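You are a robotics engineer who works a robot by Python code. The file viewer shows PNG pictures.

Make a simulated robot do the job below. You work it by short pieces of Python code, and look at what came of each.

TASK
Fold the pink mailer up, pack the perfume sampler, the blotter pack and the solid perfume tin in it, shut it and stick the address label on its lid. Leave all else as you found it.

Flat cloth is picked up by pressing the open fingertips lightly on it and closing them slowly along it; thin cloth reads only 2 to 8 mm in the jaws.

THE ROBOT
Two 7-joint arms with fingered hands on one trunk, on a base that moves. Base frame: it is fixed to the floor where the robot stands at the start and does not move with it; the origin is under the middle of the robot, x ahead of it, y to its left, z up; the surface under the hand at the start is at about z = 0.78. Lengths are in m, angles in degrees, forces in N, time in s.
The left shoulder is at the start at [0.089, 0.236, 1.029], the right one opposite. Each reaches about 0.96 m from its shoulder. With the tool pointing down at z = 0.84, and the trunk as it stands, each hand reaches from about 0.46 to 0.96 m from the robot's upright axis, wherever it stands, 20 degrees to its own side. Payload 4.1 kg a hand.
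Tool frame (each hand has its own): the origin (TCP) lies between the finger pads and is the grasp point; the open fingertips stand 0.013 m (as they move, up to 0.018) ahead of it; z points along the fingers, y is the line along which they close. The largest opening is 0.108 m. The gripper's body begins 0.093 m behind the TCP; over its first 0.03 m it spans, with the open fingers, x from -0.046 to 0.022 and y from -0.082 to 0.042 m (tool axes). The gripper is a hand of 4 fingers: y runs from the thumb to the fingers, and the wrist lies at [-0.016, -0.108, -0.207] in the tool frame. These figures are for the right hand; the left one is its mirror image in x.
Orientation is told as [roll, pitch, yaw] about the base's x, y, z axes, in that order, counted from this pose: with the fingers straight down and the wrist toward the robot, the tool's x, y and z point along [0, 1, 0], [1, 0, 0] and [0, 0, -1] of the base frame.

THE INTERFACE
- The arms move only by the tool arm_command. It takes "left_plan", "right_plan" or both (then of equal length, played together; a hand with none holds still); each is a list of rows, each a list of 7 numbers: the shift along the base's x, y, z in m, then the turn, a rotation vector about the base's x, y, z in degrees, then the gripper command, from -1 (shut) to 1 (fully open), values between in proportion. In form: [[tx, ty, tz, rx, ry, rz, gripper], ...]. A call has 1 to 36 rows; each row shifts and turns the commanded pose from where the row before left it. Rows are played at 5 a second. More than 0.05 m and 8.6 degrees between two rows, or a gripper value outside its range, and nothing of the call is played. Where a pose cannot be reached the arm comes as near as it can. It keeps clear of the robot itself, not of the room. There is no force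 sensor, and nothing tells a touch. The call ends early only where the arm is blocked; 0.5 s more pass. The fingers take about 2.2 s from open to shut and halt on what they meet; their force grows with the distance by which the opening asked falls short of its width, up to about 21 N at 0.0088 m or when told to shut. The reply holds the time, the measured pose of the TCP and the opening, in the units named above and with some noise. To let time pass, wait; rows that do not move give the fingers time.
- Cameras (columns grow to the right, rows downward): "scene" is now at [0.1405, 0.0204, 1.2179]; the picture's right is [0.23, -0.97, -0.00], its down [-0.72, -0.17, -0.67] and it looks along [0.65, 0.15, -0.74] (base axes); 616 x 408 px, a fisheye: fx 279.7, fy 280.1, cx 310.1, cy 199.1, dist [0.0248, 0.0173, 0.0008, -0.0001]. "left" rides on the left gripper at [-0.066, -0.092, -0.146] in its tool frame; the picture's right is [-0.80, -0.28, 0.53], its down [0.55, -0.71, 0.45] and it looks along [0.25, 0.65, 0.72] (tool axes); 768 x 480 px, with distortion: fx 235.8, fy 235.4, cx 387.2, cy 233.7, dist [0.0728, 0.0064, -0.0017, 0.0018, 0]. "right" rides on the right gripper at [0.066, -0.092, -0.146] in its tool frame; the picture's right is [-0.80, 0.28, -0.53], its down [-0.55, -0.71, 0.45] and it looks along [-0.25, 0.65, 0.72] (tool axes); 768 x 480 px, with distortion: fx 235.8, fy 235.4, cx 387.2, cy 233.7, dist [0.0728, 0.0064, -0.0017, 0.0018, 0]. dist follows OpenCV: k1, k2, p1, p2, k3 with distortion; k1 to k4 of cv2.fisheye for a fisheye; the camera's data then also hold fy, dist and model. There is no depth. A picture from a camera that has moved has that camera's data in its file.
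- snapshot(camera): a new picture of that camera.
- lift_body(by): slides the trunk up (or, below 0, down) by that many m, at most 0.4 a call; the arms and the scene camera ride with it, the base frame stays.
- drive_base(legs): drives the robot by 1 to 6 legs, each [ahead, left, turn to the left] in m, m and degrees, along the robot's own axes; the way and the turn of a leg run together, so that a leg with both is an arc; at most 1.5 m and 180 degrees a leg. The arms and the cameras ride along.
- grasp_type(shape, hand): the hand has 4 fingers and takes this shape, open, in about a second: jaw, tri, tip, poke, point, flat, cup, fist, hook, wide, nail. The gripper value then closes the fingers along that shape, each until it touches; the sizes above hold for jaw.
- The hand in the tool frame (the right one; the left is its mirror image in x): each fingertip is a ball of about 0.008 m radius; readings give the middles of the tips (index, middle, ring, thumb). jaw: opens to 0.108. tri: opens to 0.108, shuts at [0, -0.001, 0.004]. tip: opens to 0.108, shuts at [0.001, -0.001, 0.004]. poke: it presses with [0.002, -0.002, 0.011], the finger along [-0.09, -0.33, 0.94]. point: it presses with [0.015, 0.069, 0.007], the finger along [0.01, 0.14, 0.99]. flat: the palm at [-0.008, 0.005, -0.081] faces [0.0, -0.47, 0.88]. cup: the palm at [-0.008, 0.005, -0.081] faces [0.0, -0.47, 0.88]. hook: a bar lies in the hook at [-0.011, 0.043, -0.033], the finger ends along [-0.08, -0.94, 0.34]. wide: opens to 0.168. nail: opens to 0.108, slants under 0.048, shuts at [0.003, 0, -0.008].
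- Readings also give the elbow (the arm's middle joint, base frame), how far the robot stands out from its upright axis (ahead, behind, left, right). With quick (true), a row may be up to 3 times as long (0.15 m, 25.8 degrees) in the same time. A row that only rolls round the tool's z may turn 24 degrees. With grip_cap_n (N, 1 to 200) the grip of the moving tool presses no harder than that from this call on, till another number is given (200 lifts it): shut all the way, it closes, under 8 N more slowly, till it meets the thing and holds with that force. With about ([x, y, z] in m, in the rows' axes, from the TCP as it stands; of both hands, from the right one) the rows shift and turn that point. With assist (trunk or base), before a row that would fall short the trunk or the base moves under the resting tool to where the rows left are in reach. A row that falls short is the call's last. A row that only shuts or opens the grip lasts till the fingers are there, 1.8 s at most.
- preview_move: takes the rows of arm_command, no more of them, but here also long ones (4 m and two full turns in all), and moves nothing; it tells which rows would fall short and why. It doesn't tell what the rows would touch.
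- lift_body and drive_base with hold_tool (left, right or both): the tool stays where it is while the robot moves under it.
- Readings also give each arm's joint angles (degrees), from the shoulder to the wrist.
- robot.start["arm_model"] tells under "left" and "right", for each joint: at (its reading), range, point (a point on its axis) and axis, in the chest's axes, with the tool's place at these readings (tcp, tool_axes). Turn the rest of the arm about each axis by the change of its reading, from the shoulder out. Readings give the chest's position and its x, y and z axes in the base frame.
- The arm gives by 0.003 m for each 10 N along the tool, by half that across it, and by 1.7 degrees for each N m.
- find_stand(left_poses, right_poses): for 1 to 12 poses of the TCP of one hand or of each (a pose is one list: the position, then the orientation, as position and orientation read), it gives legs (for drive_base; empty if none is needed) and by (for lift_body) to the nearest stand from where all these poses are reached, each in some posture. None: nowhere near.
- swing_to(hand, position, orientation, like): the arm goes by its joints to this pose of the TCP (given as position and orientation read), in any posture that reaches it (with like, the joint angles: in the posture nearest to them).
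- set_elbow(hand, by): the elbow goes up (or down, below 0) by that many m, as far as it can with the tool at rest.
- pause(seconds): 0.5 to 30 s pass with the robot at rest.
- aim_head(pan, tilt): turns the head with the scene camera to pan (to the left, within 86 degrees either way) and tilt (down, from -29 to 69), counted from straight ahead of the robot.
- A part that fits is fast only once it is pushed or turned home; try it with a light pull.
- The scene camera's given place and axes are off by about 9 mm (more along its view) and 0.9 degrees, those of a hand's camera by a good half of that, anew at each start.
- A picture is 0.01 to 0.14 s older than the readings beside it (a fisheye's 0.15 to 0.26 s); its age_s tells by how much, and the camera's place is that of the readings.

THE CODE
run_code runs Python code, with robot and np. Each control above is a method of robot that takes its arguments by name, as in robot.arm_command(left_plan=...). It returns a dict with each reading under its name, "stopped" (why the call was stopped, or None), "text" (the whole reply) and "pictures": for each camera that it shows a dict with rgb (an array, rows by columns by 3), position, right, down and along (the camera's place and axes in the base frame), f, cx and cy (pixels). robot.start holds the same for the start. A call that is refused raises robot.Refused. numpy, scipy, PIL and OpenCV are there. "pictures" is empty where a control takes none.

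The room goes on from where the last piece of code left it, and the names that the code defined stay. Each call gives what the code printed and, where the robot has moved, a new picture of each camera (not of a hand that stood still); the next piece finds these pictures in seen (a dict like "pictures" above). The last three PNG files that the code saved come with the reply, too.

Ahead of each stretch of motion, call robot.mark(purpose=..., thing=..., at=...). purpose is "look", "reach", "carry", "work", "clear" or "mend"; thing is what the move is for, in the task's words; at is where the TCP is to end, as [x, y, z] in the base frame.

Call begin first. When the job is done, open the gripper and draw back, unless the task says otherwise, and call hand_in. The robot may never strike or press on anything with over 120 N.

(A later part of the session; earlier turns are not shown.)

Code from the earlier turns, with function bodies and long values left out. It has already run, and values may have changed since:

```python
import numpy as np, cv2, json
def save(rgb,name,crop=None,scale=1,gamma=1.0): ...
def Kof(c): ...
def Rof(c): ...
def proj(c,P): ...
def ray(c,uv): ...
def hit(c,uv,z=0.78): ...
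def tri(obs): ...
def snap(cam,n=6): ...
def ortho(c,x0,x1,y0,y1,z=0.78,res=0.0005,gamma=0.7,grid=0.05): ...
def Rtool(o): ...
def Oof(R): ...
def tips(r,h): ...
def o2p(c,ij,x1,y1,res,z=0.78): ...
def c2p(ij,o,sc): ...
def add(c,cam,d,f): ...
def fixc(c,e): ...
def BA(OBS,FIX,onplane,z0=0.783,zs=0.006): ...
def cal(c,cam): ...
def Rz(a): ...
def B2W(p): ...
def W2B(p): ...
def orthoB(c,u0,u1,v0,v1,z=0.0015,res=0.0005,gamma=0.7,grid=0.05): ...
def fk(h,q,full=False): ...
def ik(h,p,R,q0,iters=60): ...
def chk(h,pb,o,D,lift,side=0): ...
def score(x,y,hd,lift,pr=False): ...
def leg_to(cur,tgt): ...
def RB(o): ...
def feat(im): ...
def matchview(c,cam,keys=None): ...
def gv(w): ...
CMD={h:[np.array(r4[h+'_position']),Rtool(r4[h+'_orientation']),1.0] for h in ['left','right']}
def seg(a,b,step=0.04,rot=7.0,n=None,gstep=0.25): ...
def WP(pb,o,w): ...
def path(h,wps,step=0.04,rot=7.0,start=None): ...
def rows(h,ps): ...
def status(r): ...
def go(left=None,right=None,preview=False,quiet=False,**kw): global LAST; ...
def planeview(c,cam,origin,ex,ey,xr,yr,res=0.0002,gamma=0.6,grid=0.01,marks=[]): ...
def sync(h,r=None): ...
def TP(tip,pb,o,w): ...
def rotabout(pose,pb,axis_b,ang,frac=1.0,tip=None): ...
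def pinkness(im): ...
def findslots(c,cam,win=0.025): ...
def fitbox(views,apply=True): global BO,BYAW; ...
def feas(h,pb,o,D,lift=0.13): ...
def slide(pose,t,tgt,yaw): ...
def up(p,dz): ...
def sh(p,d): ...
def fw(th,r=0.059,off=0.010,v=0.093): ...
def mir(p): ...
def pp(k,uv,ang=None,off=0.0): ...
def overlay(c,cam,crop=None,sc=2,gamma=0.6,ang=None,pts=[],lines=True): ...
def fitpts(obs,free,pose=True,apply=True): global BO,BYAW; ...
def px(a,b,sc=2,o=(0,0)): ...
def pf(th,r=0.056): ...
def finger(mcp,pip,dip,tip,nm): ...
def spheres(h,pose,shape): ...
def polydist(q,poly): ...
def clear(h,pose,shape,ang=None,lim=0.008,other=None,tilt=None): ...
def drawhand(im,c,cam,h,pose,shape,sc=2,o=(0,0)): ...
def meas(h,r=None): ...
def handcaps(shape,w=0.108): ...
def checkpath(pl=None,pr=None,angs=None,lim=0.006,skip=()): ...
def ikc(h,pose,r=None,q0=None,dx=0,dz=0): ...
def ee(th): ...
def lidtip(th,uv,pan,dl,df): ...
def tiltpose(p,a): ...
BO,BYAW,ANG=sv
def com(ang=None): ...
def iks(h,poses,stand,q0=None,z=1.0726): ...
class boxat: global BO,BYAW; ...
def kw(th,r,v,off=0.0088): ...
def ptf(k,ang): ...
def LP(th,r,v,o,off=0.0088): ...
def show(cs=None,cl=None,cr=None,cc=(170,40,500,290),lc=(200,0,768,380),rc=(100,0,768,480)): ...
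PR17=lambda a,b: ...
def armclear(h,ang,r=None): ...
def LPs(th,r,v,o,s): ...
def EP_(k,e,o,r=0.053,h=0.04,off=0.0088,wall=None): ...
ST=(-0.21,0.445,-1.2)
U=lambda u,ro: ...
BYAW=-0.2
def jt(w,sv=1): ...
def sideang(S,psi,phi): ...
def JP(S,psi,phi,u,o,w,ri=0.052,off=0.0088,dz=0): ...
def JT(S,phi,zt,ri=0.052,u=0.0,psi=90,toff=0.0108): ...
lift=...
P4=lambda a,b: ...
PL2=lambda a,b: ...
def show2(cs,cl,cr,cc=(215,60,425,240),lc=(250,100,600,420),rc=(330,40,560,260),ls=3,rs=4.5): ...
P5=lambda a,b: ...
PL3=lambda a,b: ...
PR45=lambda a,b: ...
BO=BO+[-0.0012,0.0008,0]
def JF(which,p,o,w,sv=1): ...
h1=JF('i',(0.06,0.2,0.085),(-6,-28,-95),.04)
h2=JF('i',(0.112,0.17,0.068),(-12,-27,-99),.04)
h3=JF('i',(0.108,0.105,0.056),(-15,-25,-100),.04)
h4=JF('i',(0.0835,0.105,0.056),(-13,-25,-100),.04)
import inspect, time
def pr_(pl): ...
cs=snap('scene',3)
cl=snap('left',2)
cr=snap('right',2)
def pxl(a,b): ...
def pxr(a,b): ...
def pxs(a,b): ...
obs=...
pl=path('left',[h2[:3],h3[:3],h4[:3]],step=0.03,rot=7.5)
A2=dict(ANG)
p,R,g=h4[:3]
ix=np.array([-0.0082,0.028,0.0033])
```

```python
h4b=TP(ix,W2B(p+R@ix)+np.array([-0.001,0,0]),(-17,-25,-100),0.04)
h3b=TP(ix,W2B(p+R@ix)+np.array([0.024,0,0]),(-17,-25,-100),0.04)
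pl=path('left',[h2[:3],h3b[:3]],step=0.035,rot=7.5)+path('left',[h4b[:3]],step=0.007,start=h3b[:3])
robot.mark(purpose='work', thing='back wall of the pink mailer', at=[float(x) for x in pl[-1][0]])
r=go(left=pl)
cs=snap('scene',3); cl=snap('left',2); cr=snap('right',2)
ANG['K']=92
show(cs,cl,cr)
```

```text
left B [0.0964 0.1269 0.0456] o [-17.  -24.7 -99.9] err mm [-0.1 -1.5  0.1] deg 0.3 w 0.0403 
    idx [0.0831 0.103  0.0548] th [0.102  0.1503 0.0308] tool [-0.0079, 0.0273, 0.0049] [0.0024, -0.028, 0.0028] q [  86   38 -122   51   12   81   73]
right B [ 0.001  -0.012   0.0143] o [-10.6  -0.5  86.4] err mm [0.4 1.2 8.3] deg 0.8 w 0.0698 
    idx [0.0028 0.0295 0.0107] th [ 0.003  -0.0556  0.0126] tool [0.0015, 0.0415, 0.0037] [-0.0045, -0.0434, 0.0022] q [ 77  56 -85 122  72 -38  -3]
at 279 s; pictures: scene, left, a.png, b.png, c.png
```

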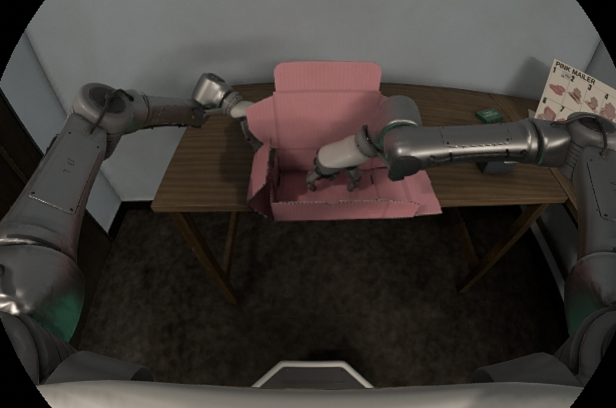

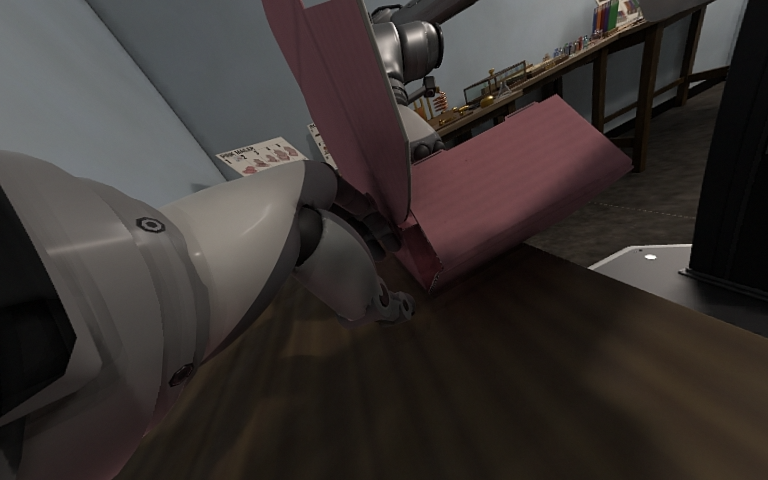

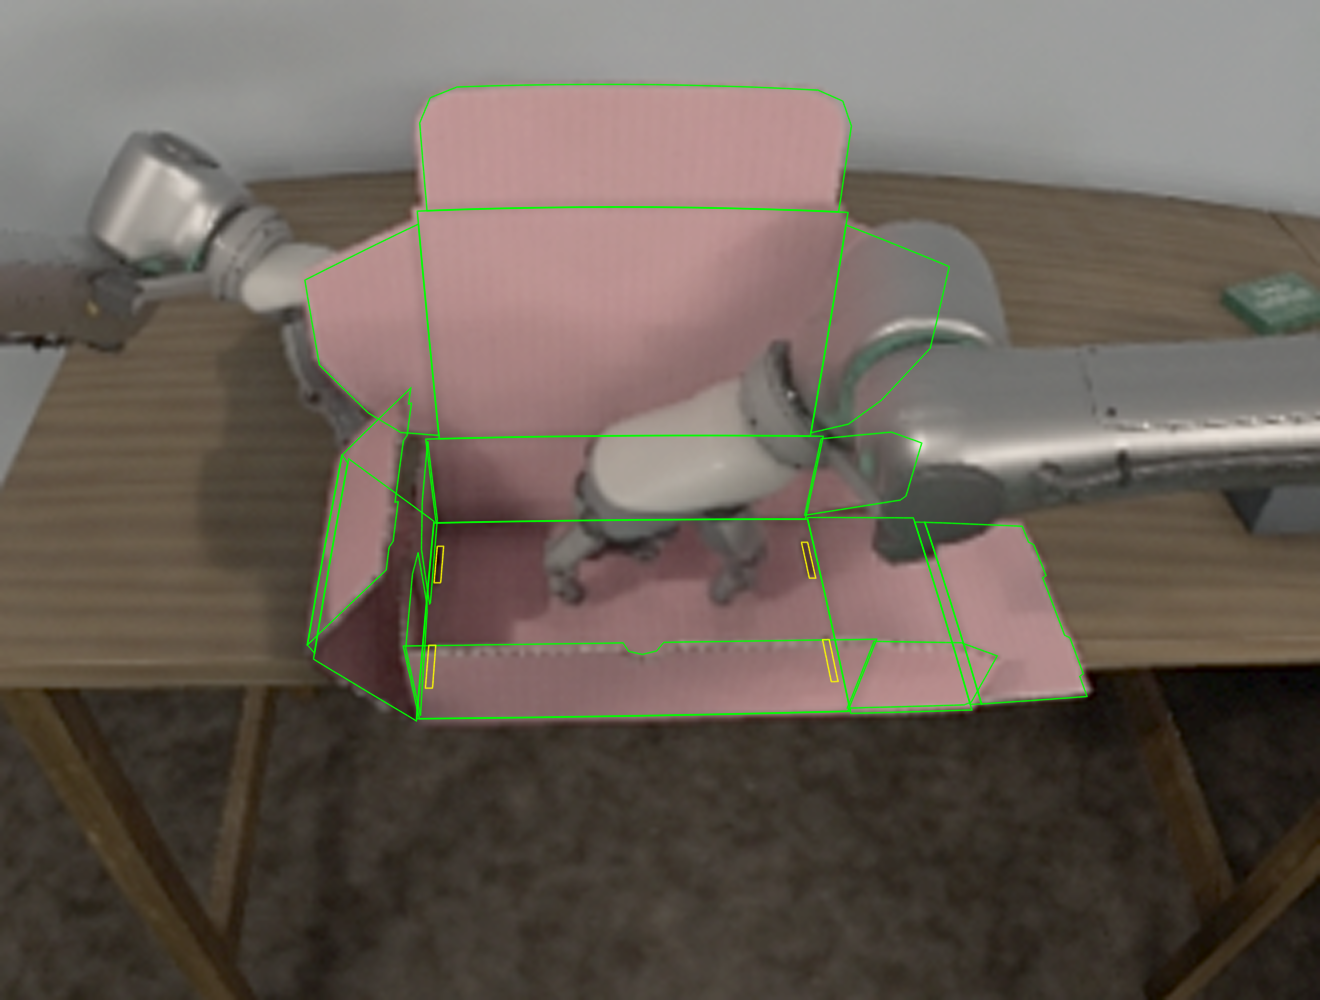

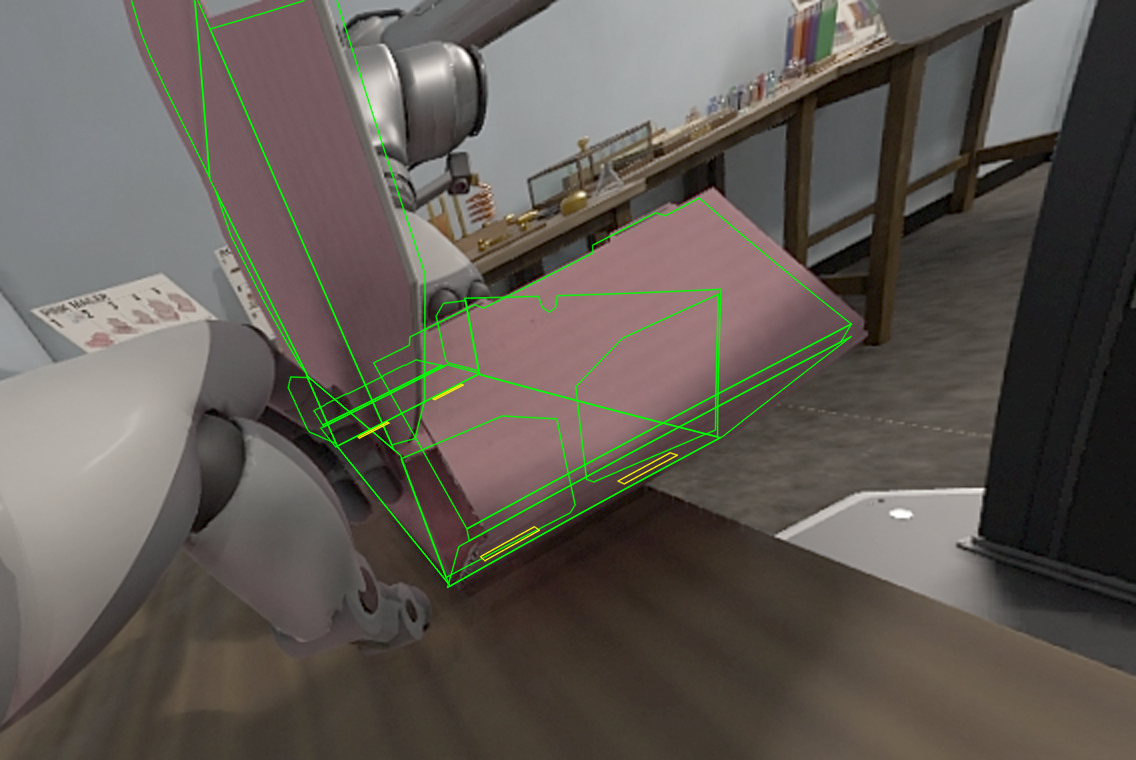

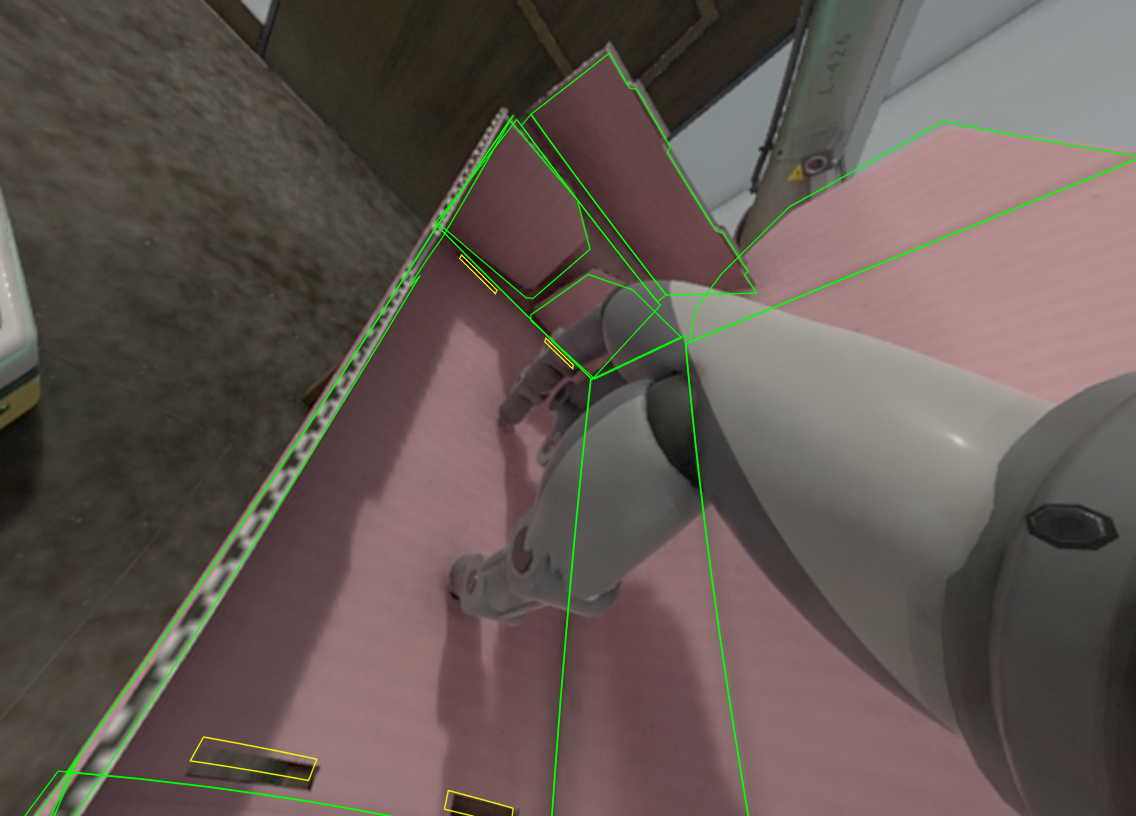

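```python
robot.pause(seconds=5)
pl=path('left',[h3b[:3]],step=0.009)+path('left',[h2[:3],h1[:3]],step=0.035,rot=7.5,start=h3b[:3])
robot.mark(purpose='reach', thing='left side wall of the pink mailer', at=[float(x) for x in pl[-1][0]])
r=go(left=pl)
cs=snap('scene',4); cl=snap('left',3); cr=snap('right',3)
ANG['K']=85
show(cs,cl,cr)
```

```text
left B [0.0701 0.2248 0.0755] o [ -6.1 -28.  -94.9] err mm [-1.5  0.   0.7] deg 0.1 w 0.0407 
    idx [0.0604 0.2005 0.0859] th [0.0742 0.2478 0.0597] tool [-0.0073, 0.027, 0.0034] [0.0024, -0.028, 0.0028] q [  85   61 -115   75    8   67   65]
right B [ 0.0011 -0.0115  0.0139] o [-10.6  -0.6  86.5] err mm [0.5 1.7 7.9] deg 0.8 w 0.0689 
    idx [0.0046 0.0304 0.0112] th [ 0.0019 -0.0547  0.0134] tool [-0.0003, 0.042, 0.0032] [-0.0034, -0.0431, 0.0007] q [ 76  56 -85 122  72 -37  -3]
at 286 s; pictures: scene, left, a.png, b.png, c.png
```

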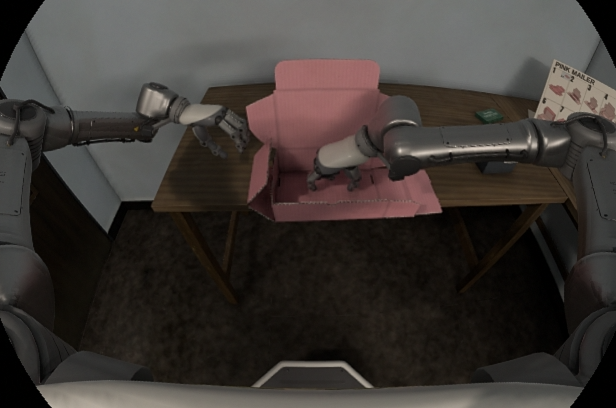

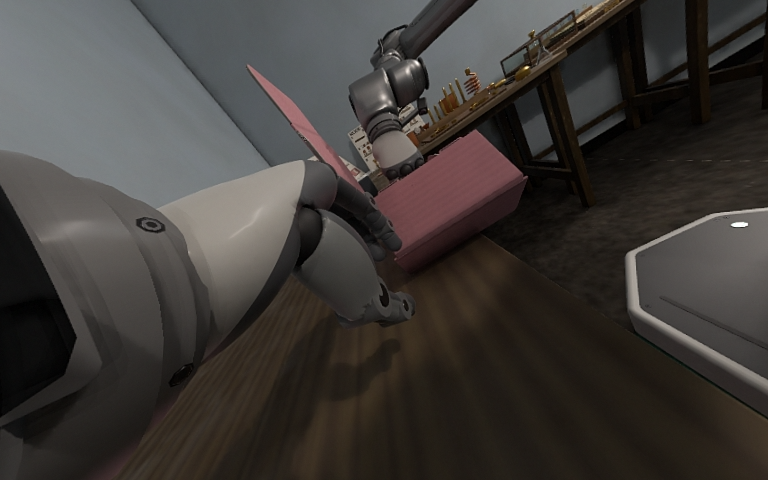

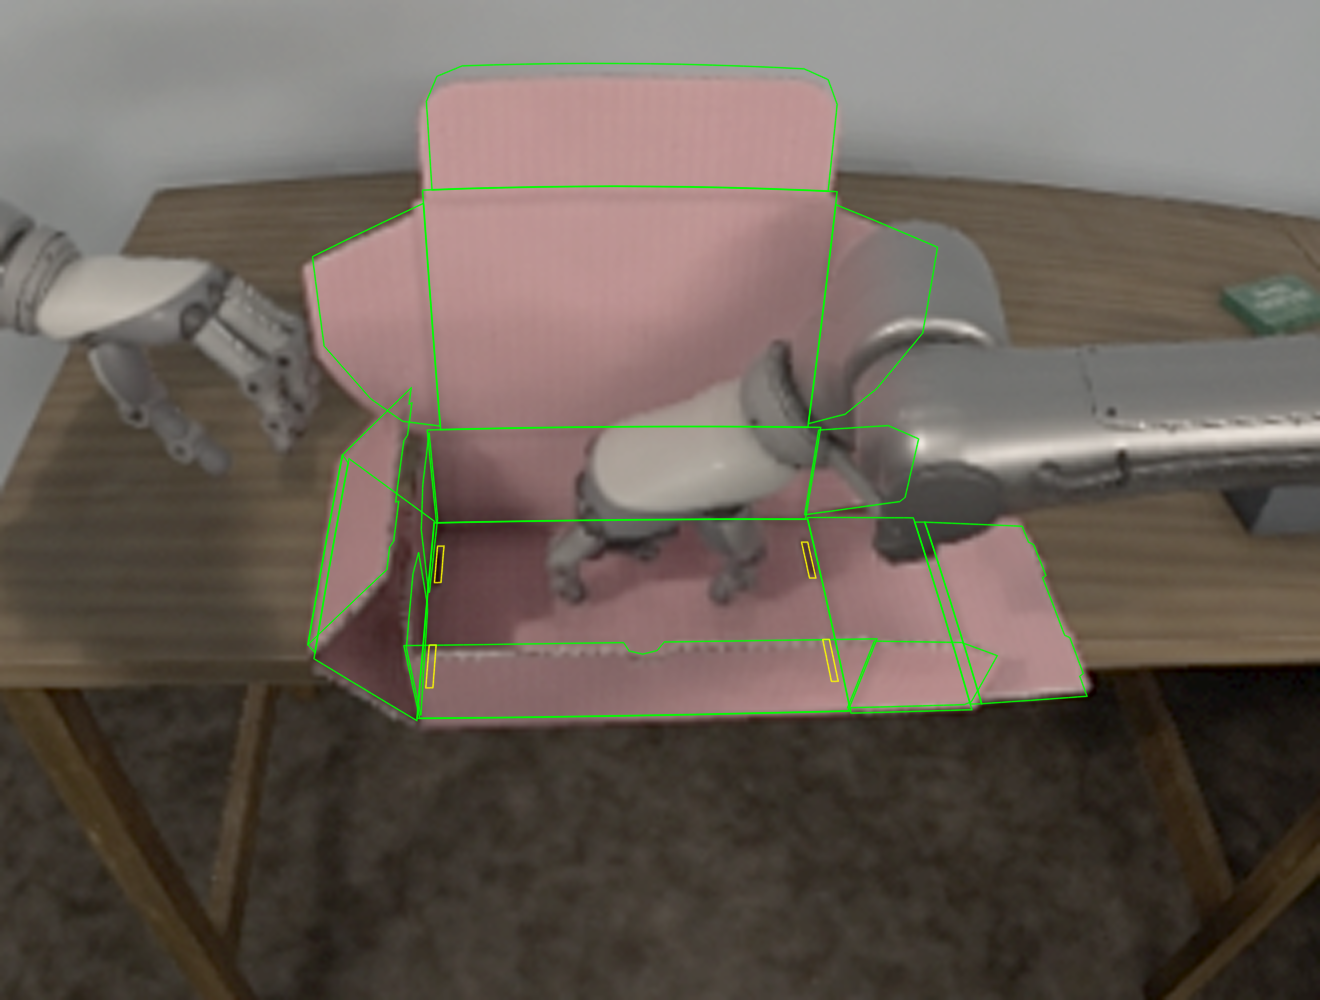

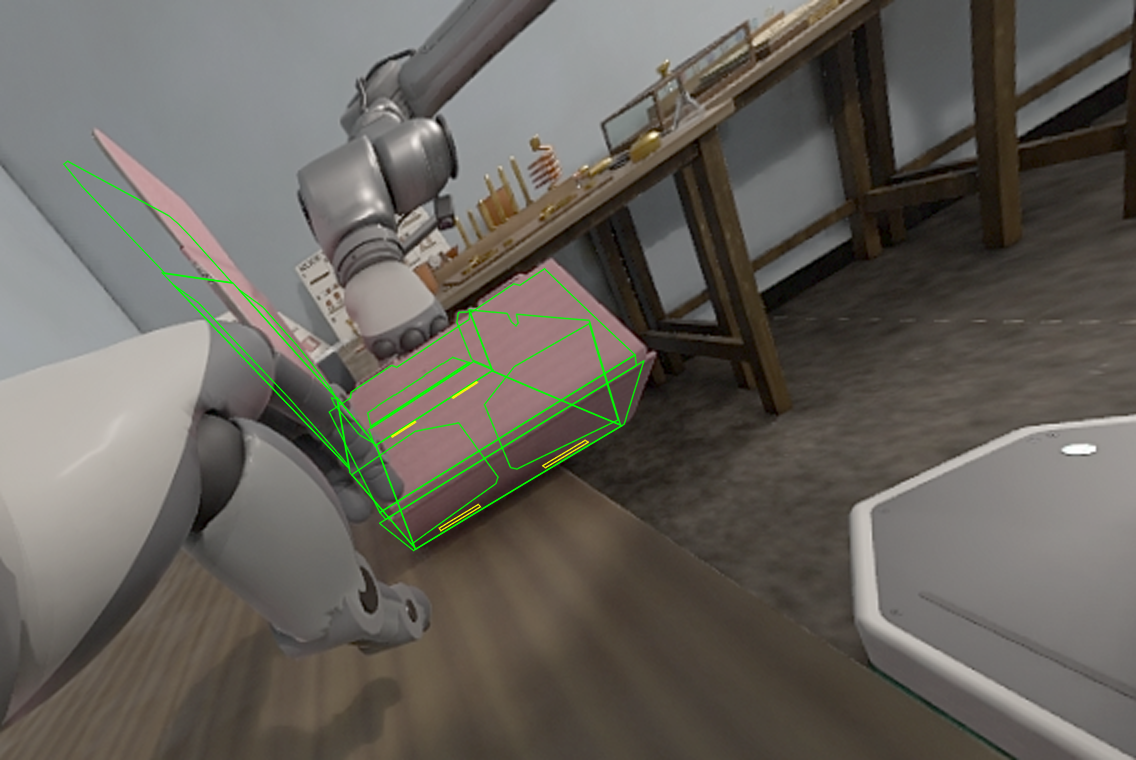

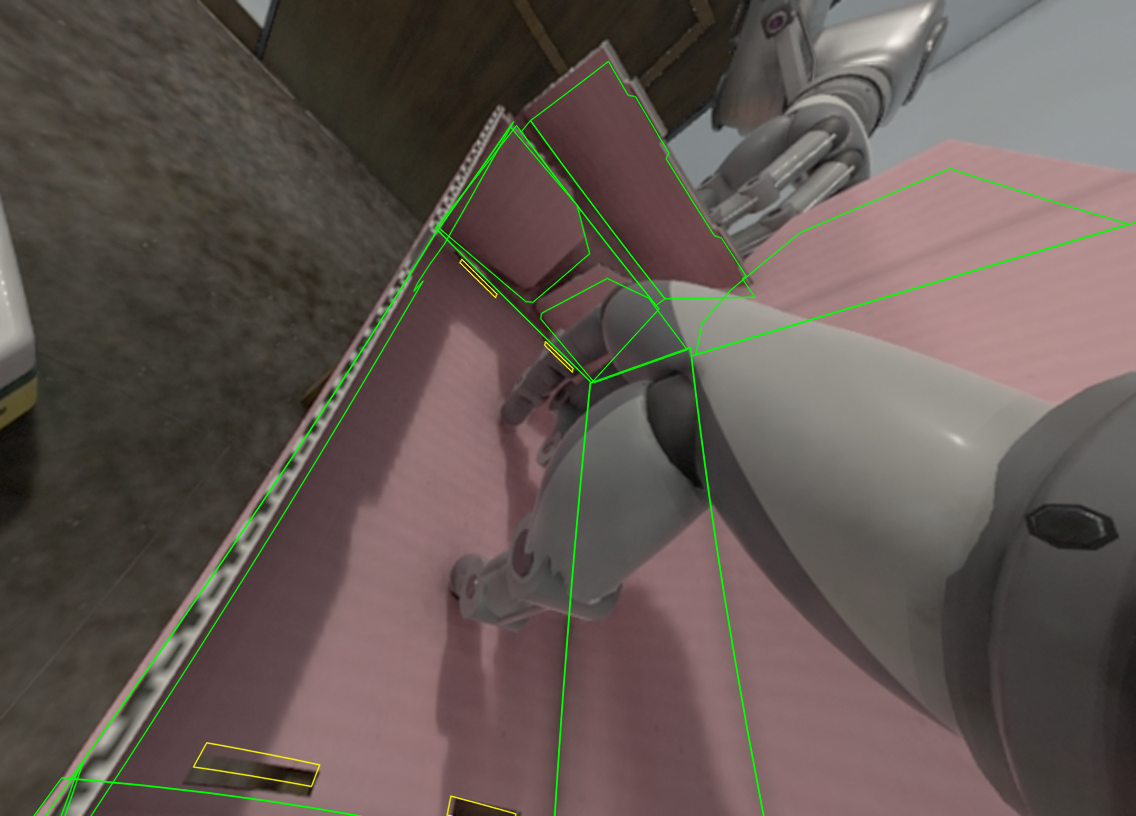

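```python
obs=[(cs,'scene','oL',(-0.078,0.1915),pxs(311,665)),
     (cl,'left','oL',(-0.078,0.1915),pxl(656,355)),
     (cl,'left','iL',(-0.071,0.2675),pxl(554,260)),
     (cr,'right','iL',(-0.071,0.2675),pxr(606,42)),
     (cs,'scene','base',(-0.0765,0.1195),pxs(418,727)),
     (cs,'scene','iR',(-0.071,-0.2675),pxs(1090,688)),
     (cs,'scene','iR',(0.071,-0.2675),pxs(1019,521)),
     (cs,'scene','fL',(0.267,0.1715),pxs(305,266)),
     (cr,'right','fL',(0.267,0.1715),pxr(949,139)),
     (cr,'right','F',(-0.1475,0.118),pxr(502,108)),
     (cs,'scene','F',(-0.1475,0.0),pxs(645,648)),
     ]
fitpts(obs,['oL','iL','K','F'],pose=True)
print(BO,BYAW,ANG)
show(cs,cl,cr)
```

```text
shift mm [-3.  -1.2] turn 0.9 {'oL': np.float64(46.6), 'iL': np.float64(61.7), 'K': np.float64(87.9), 'F': np.float64(82.3)} res [ 0.3  0.7 -0.9  0.6  0.1 -0.6 -0.6 -0.1  0.2 -0.8 -0.5  1.1  0.2  0.5  0.2  0.8 -4.1  1.4 -0.8  0.9  0.7  0.2]
[0.3509 0.3998 0.78  ] 0.7345589430871767 {'base': 0.0, 'F': np.float64(82.25097807438098), 'K': np.float64(87.89510774378498), 'lid': -3, 'T': 0.0, 'eFL': 90, 'eKL': 90, 'oL': np.float64(46.64365810353971), 'sL': 20, 'iL': np.float64(61.72119720453091), 'fL': np.float64(13.391257007193053), 'eFR': 0.0, 'eKR': -12, 'oR': 0.0, 'sR': 0.0, 'iR': 0.0, 'fR': 0.0, 'tilt': 0.0, 'rock': 0}
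at 286 s; pictures: a.png, b.png, c.png
```

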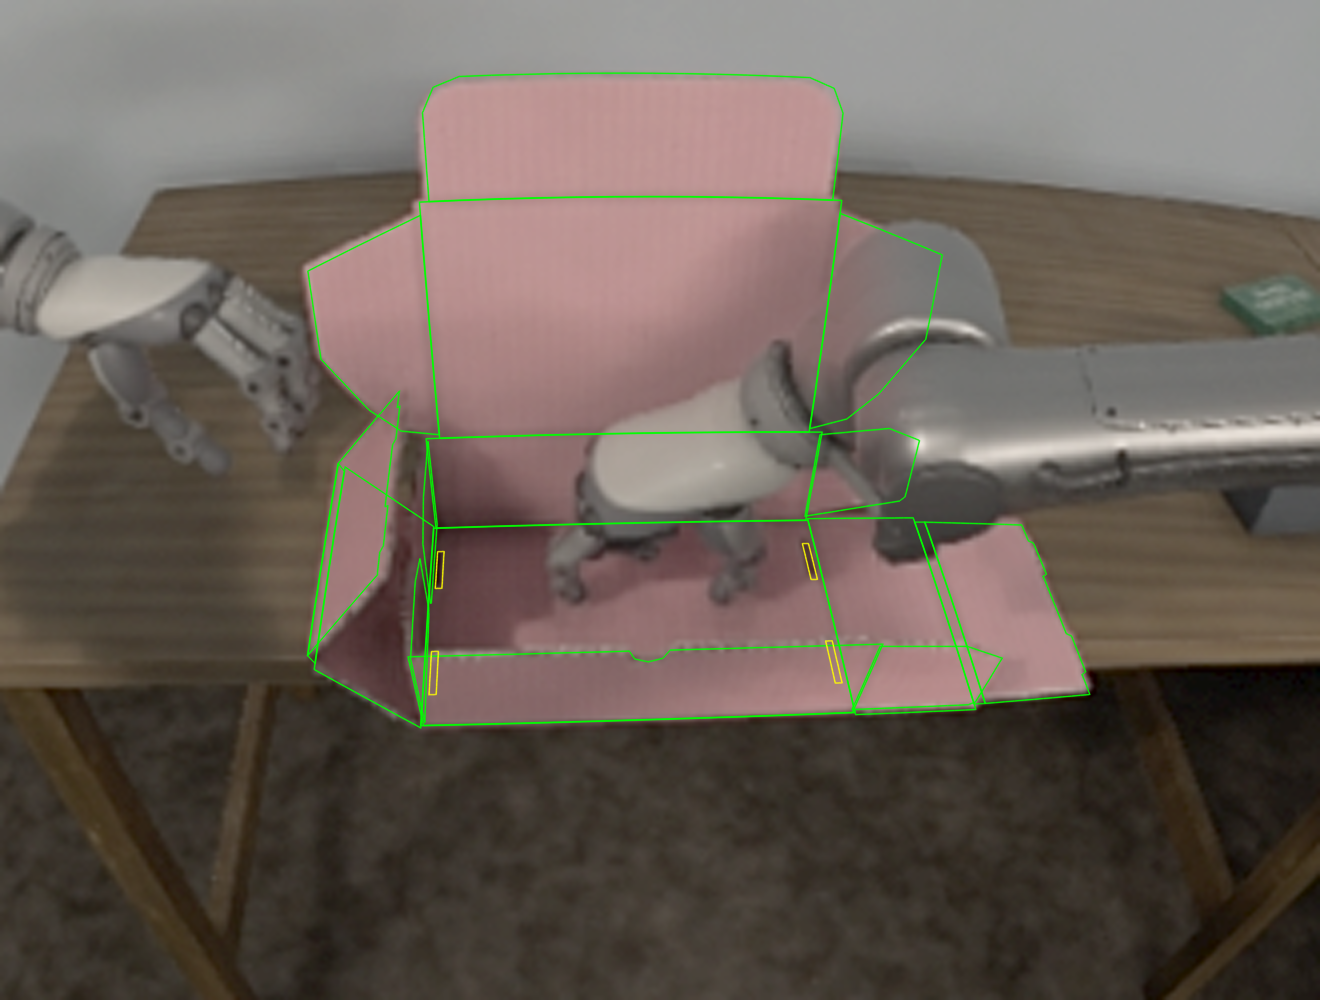

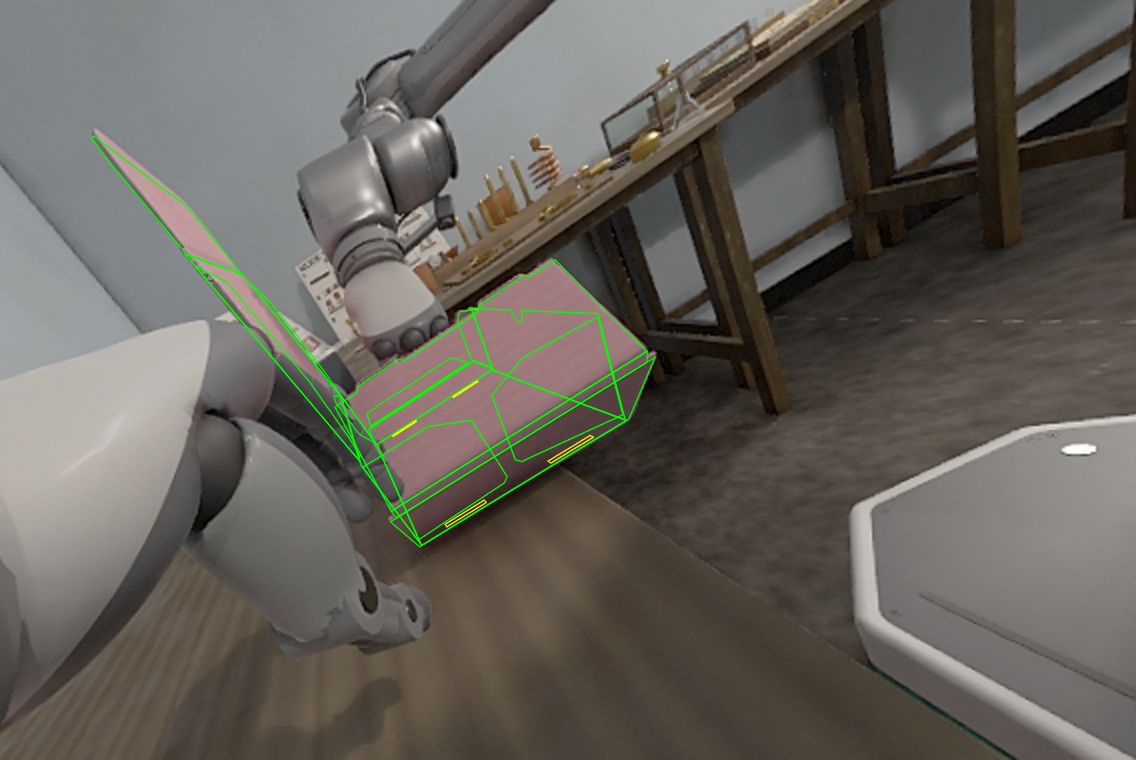

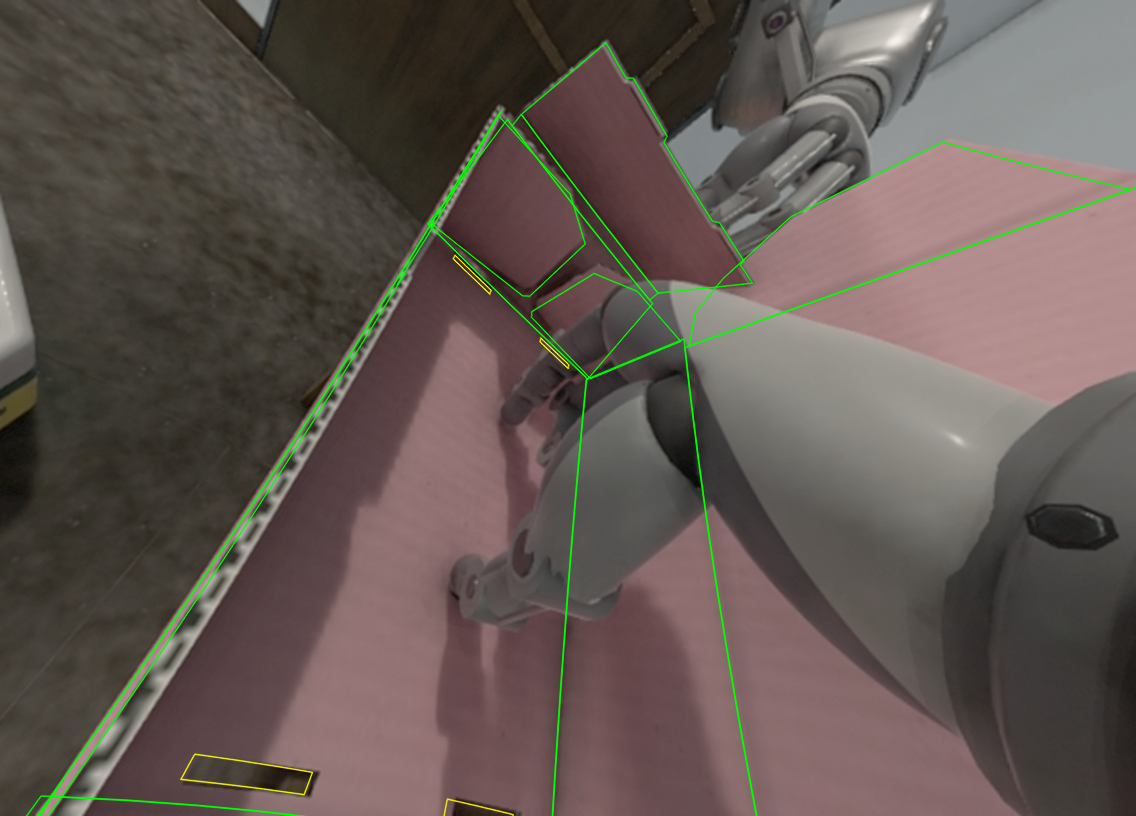

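```python
ANG['F']=83.5
def desc(w): return (np.round(W2B(w[0]),4), np.round(Oof(w[1]),1), round((w[2]+1)/2*0.108,4))
for a in [(82,.052,.05,47),(82,.052,.05,60),(82,.052,.05,75),(82,.052,.05,88.5),(92,.052,.047,88.5),(112,.048,.046,88.5),(130,.044,.046,88.5),(148,.035,.047,88.5),(167,.024,.048,88.5),(180,.026,.049,88.5)]:
    w=JT('L',a[0],a[1],a[2],u=-0.005,psi=a[3])
    print(a,desc(w))
print(lift)
print(sideang('L',60,82))
```

```text
Traceback (most recent call last):
  File "code138", line 5, in <module>
    print(a,desc(w))
            ~~~~^^^
  File "code138", line 2, in desc
    def desc(w): return (np.round(W2B(w[0]),4), np.round(Oof(w[1]),1), round((w[2]+1)/2*0.108,4))
                                  ~~~^^^^^^
  File "code7", line 9, in W2B
    def W2B(p): return (np.asarray(p,float)-BO)@Rz(BYAW)
                        ~~~~~~~~~~^^^^^^^^^
ValueError: setting an array element with a sequence. The requested array has an inhomogeneous shape after 1 dimensions. The detected shape was (3,) + inhomogeneous part.
at 286 s; pictures: none, as the robot has not moved
```

```python
w=JT('L',82,.052,.05,u=-0.005,psi=60); print(w)
for a in [(82,.052,.05,47),(82,.052,.05,60),(82,.052,.05,75),(82,.052,.05,88.5),(92,.052,.047,88.5),(112,.048,.046,88.5),(130,.044,.046,88.5),(148,.035,.047,88.5),(167,.024,.048,88.5),(180,.026,.049,88.5)]:
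    w=JT('L',a[0],a[1],a[2],u=-0.005,psi=a[3])
    print(a,desc(w[0]),w[1:])
print(lift)
print(sideang('L',60,82))
print(JP('L',60,82,0,(0,-45,-90),0.06))
```

```text
([array([0.3341, 0.5404, 0.8559]), array([[ 0.9999,  0.0058,  0.0114],
       [ 0.0128, -0.4499, -0.893 ],
       [ 0.    ,  0.893 , -0.45  ]]), 0.12434118981382447], {'base': 0.0, 'F': 83.5, 'K': np.float64(87.89510774378498), 'lid': -3, 'T': 0.0, 'eFL': 90, 'eKL': 90, 'oL': 60, 'sL': 41.0, 'iL': 41.0, 'fL': np.float64(13.391257007193053), 'eFR': 0.0, 'eKR': -12, 'oR': 0.0, 'sR': 0.0, 'iR': 0.0, 'fR': 0.0, 'tilt': 0.0, 'rock': 0}, np.float64(0.060714424249946525), np.float64(-63.25755159524034))
(82, 0.052, 0.05, 47) (array([-0.015 ,  0.1572,  0.0693]), array([  0. , -76. , -89.3]), 0.0607) ({'base': 0.0, 'F': 83.5, 'K': np.float64(87.89510774378498), 'lid': -3, 'T': 0.0, 'eFL': 90, 'eKL': 90, 'oL': 47, 'sL': 41.0, 'iL': 41.0, 'fL': np.float64(13.391257007193053), 'eFR': 0.0, 'eKR': -12, 'oR': 0.0, 'sR': 0.0, 'iR': 0.0, 'fR': 0.0, 'tilt': 0.0, 'rock': 0}, np.float64(0.06071442424994651), np.float64(-76.02097445138273))
(82, 0.052, 0.05, 60) (array([-0.015 ,  0.1408,  0.0759]), array([  0. , -63.3, -89.3]), 0.0607) ({'base': 0.0, 'F': 83.5, 'K': np.float64(87.89510774378498), 'lid': -3, 'T': 0.0, 'eFL': 90, 'eKL': 90, 'oL': 60, 'sL': 41.0, 'iL': 41.0, 'fL': np.float64(13.391257007193053), 'eFR': 0.0, 'eKR': -12, 'oR': 0.0, 'sR': 0.0, 'iR': 0.0, 'fR': 0.0, 'tilt': 0.0, 'rock': 0}, np.float64(0.060714424249946525), np.float64(-63.25755159524034))
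(82, 0.052, 0.05, 75) (array([-0.015 ,  0.1206,  0.0788]), array([  0. , -48.5, -89.3]), 0.0607) ({'base': 0.0, 'F': 83.5, 'K': np.float64(87.89510774378498), 'lid': -3, 'T': 0.0, 'eFL': 90, 'eKL': 90, 'oL': 75, 'sL': 41.0, 'iL': 41.0, 'fL': np.float64(13.391257007193053), 'eFR': 0.0, 'eKR': -12, 'oR': 0.0, 'sR': 0.0, 'iR': 0.0, 'fR': 0.0, 'tilt': 0.0, 'rock': 0}, np.float64(0.06071442424994647), np.float64(-48.498949533243724))
(82, 0.052, 0.05, 88.5) (array([-0.015 ,  0.1023,  0.0768]), array([ -0. , -35.2, -89.3]), 0.0607) ({'base': 0.0, 'F': 83.5, 'K': np.float64(87.89510774378498), 'lid': -3, 'T': 0.0, 'eFL': 90, 'eKL': 90, 'oL': 88.5, 'sL': 41.0, 'iL': 41.0, 'fL': np.float64(13.391257007193053), 'eFR': 0.0, 'eKR': -12, 'oR': 0.0, 'sR': 0.0, 'iR': 0.0, 'fR': 0.0, 'tilt': 0.0, 'rock': 0}, np.float64(0.06071442424994647), np.float64(-35.174643988779955))
(92, 0.052, 0.047, 88.5) (array([-0.015 ,  0.1022,  0.0724]), array([  0. , -29.5, -89.3]), 0.0558) ({'base': 0.0, 'F': 83.5, 'K': np.float64(87.89510774378498), 'lid': -3, 'T': 0.0, 'eFL': 90, 'eKL': 90, 'oL': 88.5, 'sL': 46.0, 'iL': 46.0, 'fL': np.float64(13.391257007193053), 'eFR': 0.0, 'eKR': -12, 'oR': 0.0, 'sR': 0.0, 'iR': 0.0, 'fR': 0.0, 'tilt': 0.0, 'rock': 0}, np.float64(0.05577037638685048), np.float64(-29.45566542813226))
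(112, 0.048, 0.046, 88.5) (array([-0.015 ,  0.1016,  0.062 ]), array([  0. , -19.5, -89.3]), 0.0503) ({'base': 0.0, 'F': 83.5, 'K': np.float64(87.89510774378498), 'lid': -3, 'T': 0.0, 'eFL': 90, 'eKL': 90, 'oL': 88.5, 'sL': 56.0, 'iL': 56.0, 'fL': np.float64(13.391257007193053), 'eFR': 0.0, 'eKR': -12, 'oR': 0.0, 'sR': 0.0, 'iR': 0.0, 'fR': 0.0, 'tilt': 0.0, 'rock': 0}, np.float64(0.050326435356532084), np.float64(-19.50379374925938))
(130, 0.044, 0.046, 88.5) (array([-0.015 ,  0.1032,  0.0527]), array([ -0. , -10.9, -89.3]), 0.0436) ({'base': 0.0, 'F': 83.5, 'K': np.float64(87.89510774378498), 'lid': -3, 'T': 0.0, 'eFL': 90, 'eKL': 90, 'oL': 88.5, 'sL': 65.0, 'iL': 65.0, 'fL': np.float64(13.391257007193053), 'eFR': 0.0, 'eKR': -12, 'oR': 0.0, 'sR': 0.0, 'iR': 0.0, 'fR': 0.0, 'tilt': 0.0, 'rock': 0}, np.float64(0.04360556306763855), np.float64(-10.915386868559901))
(148, 0.035, 0.047, 88.5) (array([-0.015 ,  0.1068,  0.0415]), array([  0. ,  -7.5, -89.3]), 0.035) ({'base': 0.0, 'F': 83.5, 'K': np.float64(87.89510774378498), 'lid': -3, 'T': 0.0, 'eFL': 90, 'eKL': 90, 'oL': 88.5, 'sL': 74.0, 'iL': 74.0, 'fL': np.float64(13.391257007193053), 'eFR': 0.0, 'eKR': -12, 'oR': 0.0, 'sR': 0.0, 'iR': 0.0, 'fR': 0.0, 'tilt': 0.0, 'rock': 0}, np.float64(0.03503741505523481), np.float64(-7.483400507447574))
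(167, 0.024, 0.048, 88.5) (array([-0.015 ,  0.113 ,  0.0304]), array([  0. ,  -9.9, -89.3]), 0.0223) ({'base': 0.0, 'F': 83.5, 'K': np.float64(87.89510774378498), 'lid': -3, 'T': 0.0, 'eFL': 90, 'eKL': 90, 'oL': 88.5, 'sL': 83.5, 'iL': 83.5, 'fL': np.float64(13.391257007193053), 'eFR': 0.0, 'eKR': -12, 'oR': 0.0, 'sR': 0.0, 'iR': 0.0, 'fR': 0.0, 'tilt': 0.0, 'rock': 0}, np.float64(0.022342203252341146), np.float64(-9.920308806708078))
(180, 0.026, 0.049, 88.5) (array([-0.015 ,  0.1176,  0.0288]), array([  0. ,   1.7, -89.3]), 0.0118) ({'base': 0.0, 'F': 83.5, 'K': np.float64(87.89510774378498), 'lid': -3, 'T': 0.0, 'eFL': 90, 'eKL': 90, 'oL': 88.5, 'sL': 90, 'iL': 90, 'fL': np.float64(13.391257007193053), 'eFR': 0.0, 'eKR': -12, 'oR': 0.0, 'sR': 0.0, 'iR': 0.0, 'fR': 0.0, 'tilt': 0.0, 'rock': 0}, np.float64(0.011768638366566189), np.float64(1.7239015476522404))
[(0, 0, -0.063, (0, -68, -72), 0.075, 0.095, 0.02), (0, 0, -0.062, (0, -68, -72), 0.075, 0.05, 0.02), (15, 0, -0.053, (0, -67, -72), 0.075, 0.05, 0.0088), (35, 0, -0.048, (0, -64, -74), 0.072, 0.05, 0.0088), (55, 0, -0.04, (0, -58, -79), 0.07, 0.05, 0.0088), (72, 0, -0.02, (0, -55, -85), 0.07, 0.052, 0.0088), (88, 0, -0.003, (0, -54, -89), 0.07, 0.055, 0.0088), (93, 22, 0, (0, -54, -90), 0.07, 0.056, 0.0088)]
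{'base': 0.0, 'F': 83.5, 'K': np.float64(87.89510774378498), 'lid': -3, 'T': 0.0, 'eFL': 90, 'eKL': 90, 'oL': 60, 'sL': 41.0, 'iL': 41.0, 'fL': np.float64(13.391257007193053), 'eFR': 0.0, 'eKR': -12, 'oR': 0.0, 'sR': 0.0, 'iR': 0.0, 'fR': 0.0, 'tilt': 0.0, 'rock': 0}
([array([0.339 , 0.5476, 0.8655]), array([[ 0.9999,  0.0091,  0.0091],
       [ 0.0128, -0.707 , -0.707 ],
       [ 0.    ,  0.7071, -0.7071]]), 0.11111111111111116], {'base': 0.0, 'F': 83.5, 'K': np.float64(87.89510774378498), 'lid': -3, 'T': 0.0, 'eFL': 90, 'eKL': 90, 'oL': 60, 'sL': 41.0, 'iL': 41.0, 'fL': np.float64(13.391257007193053), 'eFR': 0.0, 'eKR': -12, 'oR': 0.0, 'sR': 0.0, 'iR': 0.0, 'fR': 0.0, 'tilt': 0.0, 'rock': 0})
at 286 s; pictures: none, as the robot has not moved
```

```python
K_=[JP('L',46.6,82,-0.015,(0,-52,-90),0.068,ri=0.05,off=0.04),
    JP('L',46.6,82,-0.015,(0,-55,-90),0.066,ri=0.05,off=0.011),
    JP('L',58,84,-0.015,(0,-54,-90),0.064,ri=0.05),
    JT('L',86,.052,.05,u=-0.005,psi=72),
    JT('L',92,.052,.047,u=-0.005,psi=87.5),
    JT('L',112,.048,.046,u=-0.005,psi=88.5),
    JT('L',130,.044,.046,u=-0.005,psi=88.5)]
for k in K_:
    print(desc(k[0]), clear('left',k[0],'jaw',ang=k[1],lim=0.006), clear('right',CMD['right'],'nail',ang=k[1],lim=0.01))
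pl=path('left',[K_[0][0]],step=0.035,rot=7.5)
checkpath(pl=pl)
pl=pl+path('left',[k[0] for k in K_[1:]],step=0.012,rot=5,start=K_[0][0])
print(len(pl))
go(left=pl,preview=True)
```

```text
(array([-0.025 ,  0.198 ,  0.0941]), array([  0. , -52. , -89.3]), 0.068) {} {'base:i3': -8, 'base:t2': -7, 'TABLE:i3': -6, 'TABLE:t2': -5, 'base:i2': 5, 'TABLE:i2': 7, 'base:t1': 9}
(array([-0.025 ,  0.1732,  0.0754]), array([  0. , -55. , -89.3]), 0.066) {'iL:i3': 2, 'iL:m3': 2} {'base:i3': -8, 'base:t2': -7, 'TABLE:i3': -6, 'TABLE:t2': -5, 'base:i2': 5, 'TABLE:i2': 7, 'base:t1': 9}
(array([-0.025 ,  0.1489,  0.0771]), array([ -0. , -54. , -89.3]), 0.064) {'iL:i3': 0, 'iL:m3': 0, 'iL:r3': 4} {'base:i3': -8, 'base:t2': -7, 'TABLE:i3': -6, 'TABLE:t2': -5, 'base:i2': 5, 'TABLE:i2': 7, 'base:t1': 9}
(array([-0.015 ,  0.1234,  0.0772]), array([ -0. , -48.7, -89.3]), 0.0598) {'iL:i3': 0, 'iL:m3': 0, 'oL:t2': 1, 'iL:r3': 4} {'base:i3': -8, 'base:t2': -7, 'TABLE:i3': -6, 'TABLE:t2': -5, 'base:i2': 5, 'TABLE:i2': 7, 'base:t1': 9}
(array([-0.015 ,  0.1034,  0.0727]), array([  0. , -30.4, -89.3]), 0.0558) {'iL:i3': 0, 'iL:m3': 0, 'oL:t2': 1, 'iL:r3': 4, 'eFL:t2': 5} {'base:i3': -8, 'base:t2': -7, 'TABLE:i3': -6, 'TABLE:t2': -5, 'base:i2': 5, 'TABLE:i2': 7, 'base:t1': 9, 'iL:i1': 9}
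(array([-0.015 ,  0.1016,  0.062 ]), array([  0. , -19.5, -89.3]), 0.0503) {'iL:i3': 0, 'iL:m3': 0, 'oL:t2': 1, 'iL:r3': 3, 'eFL:t2': 4} {'base:i3': -8, 'base:t2': -7, 'TABLE:i3': -6, 'TABLE:t2': -5, 'base:i2': 5, 'iL:i1': 7, 'TABLE:i2': 7, 'base:t1': 9}
(array([-0.015 ,  0.1032,  0.0527]), array([ -0. , -10.9, -89.3]), 0.0436) {'iL:i3': 0, 'iL:m3': 0, 'oL:t2': 1, 'iL:r3': 3, 'eFL:t2': 4} {'base:i3': -8, 'base:t2': -7, 'TABLE:i3': -6, 'TABLE:t2': -5, 'base:i2': 5, 'TABLE:i2': 7, 'base:t1': 9}
0 L {} R {'base:i3': -8, 'base:t2': -7, 'TABLE:i3': -6, 'TABLE:t2': -5, 'base:i2': 5}
1 L {} R {'base:i3': -8, 'base:t2': -7, 'TABLE:i3': -6, 'TABLE:t2': -5, 'base:i2': 5}
2 L {} R {'base:i3': -8, 'base:t2': -7, 'TABLE:i3': -6, 'TABLE:t2': -5, 'base:i2': 5}
3 L {} R {'base:i3': -8, 'base:t2': -7, 'TABLE:i3': -6, 'TABLE:t2': -5, 'base:i2': 5}
22
22 rows; every row is in reach
left fingertips at the last pose, as now bent (base frame): [[0.326, 0.475, 0.834], [0.344, 0.475, 0.835], [0.362, 0.475, 0.838], [0.335, 0.53, 0.825]]
at 286 s; pictures: scene
```

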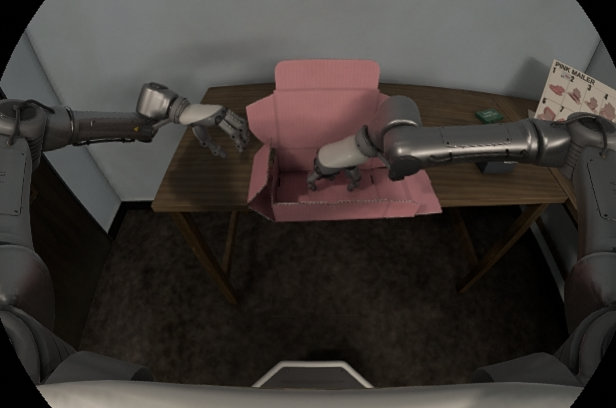

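```python
K_[0]=JP('L',46.6,82,-0.005,(0,-50,-90),0.066,ri=0.05,off=0.035)
K_[1]=JP('L',46.6,82,-0.005,(0,-55,-90),0.066,ri=0.05,off=0.011)
K_[2]=JP('L',58,84,-0.005,(0,-54,-90),0.064,ri=0.05)
pl=path('left',[K_[0][0]],step=0.03,rot=7.5)+path('left',[k[0] for k in K_[1:6]],step=0.012,rot=5,start=K_[0][0])
robot.mark(purpose='work', thing='left side wall of the pink mailer', at=[float(x) for x in pl[-1][0]])
r=go(left=pl)
ANG.update(K_[5][1])
cs=snap('scene',3); cl=snap('left',3); cr=snap('right',3)
show2(cs,cl,cr)
```

```text
left B [-0.0161  0.1019  0.0646] o [  0.  -19.1 -89.9] err mm [-1.1  0.3  2.6] deg 0.4 w 0.0445 
    idx [-0.0251  0.0731  0.0698] th [-0.0129  0.1306  0.052 ] tool [-0.0091, 0.0289, 0.0045] [0.0032, -0.0312, 0.0025] q [  94   63 -120  113   13   21   62]
right B [ 0.0041 -0.0112  0.0142] o [-10.6  -0.4  85.7] err mm [0.7 0.9 8.2] deg 0.7 w 0.0701 
    idx [0.0077 0.0321 0.0121] th [ 0.0061 -0.0544  0.0139] tool [0.0001, 0.0434, 0.0024] [-0.0052, -0.043, 0.001] q [ 76  56 -85 122  72 -37  -3]
at 290 s; pictures: scene, left, a.png, b.png, c.png
```

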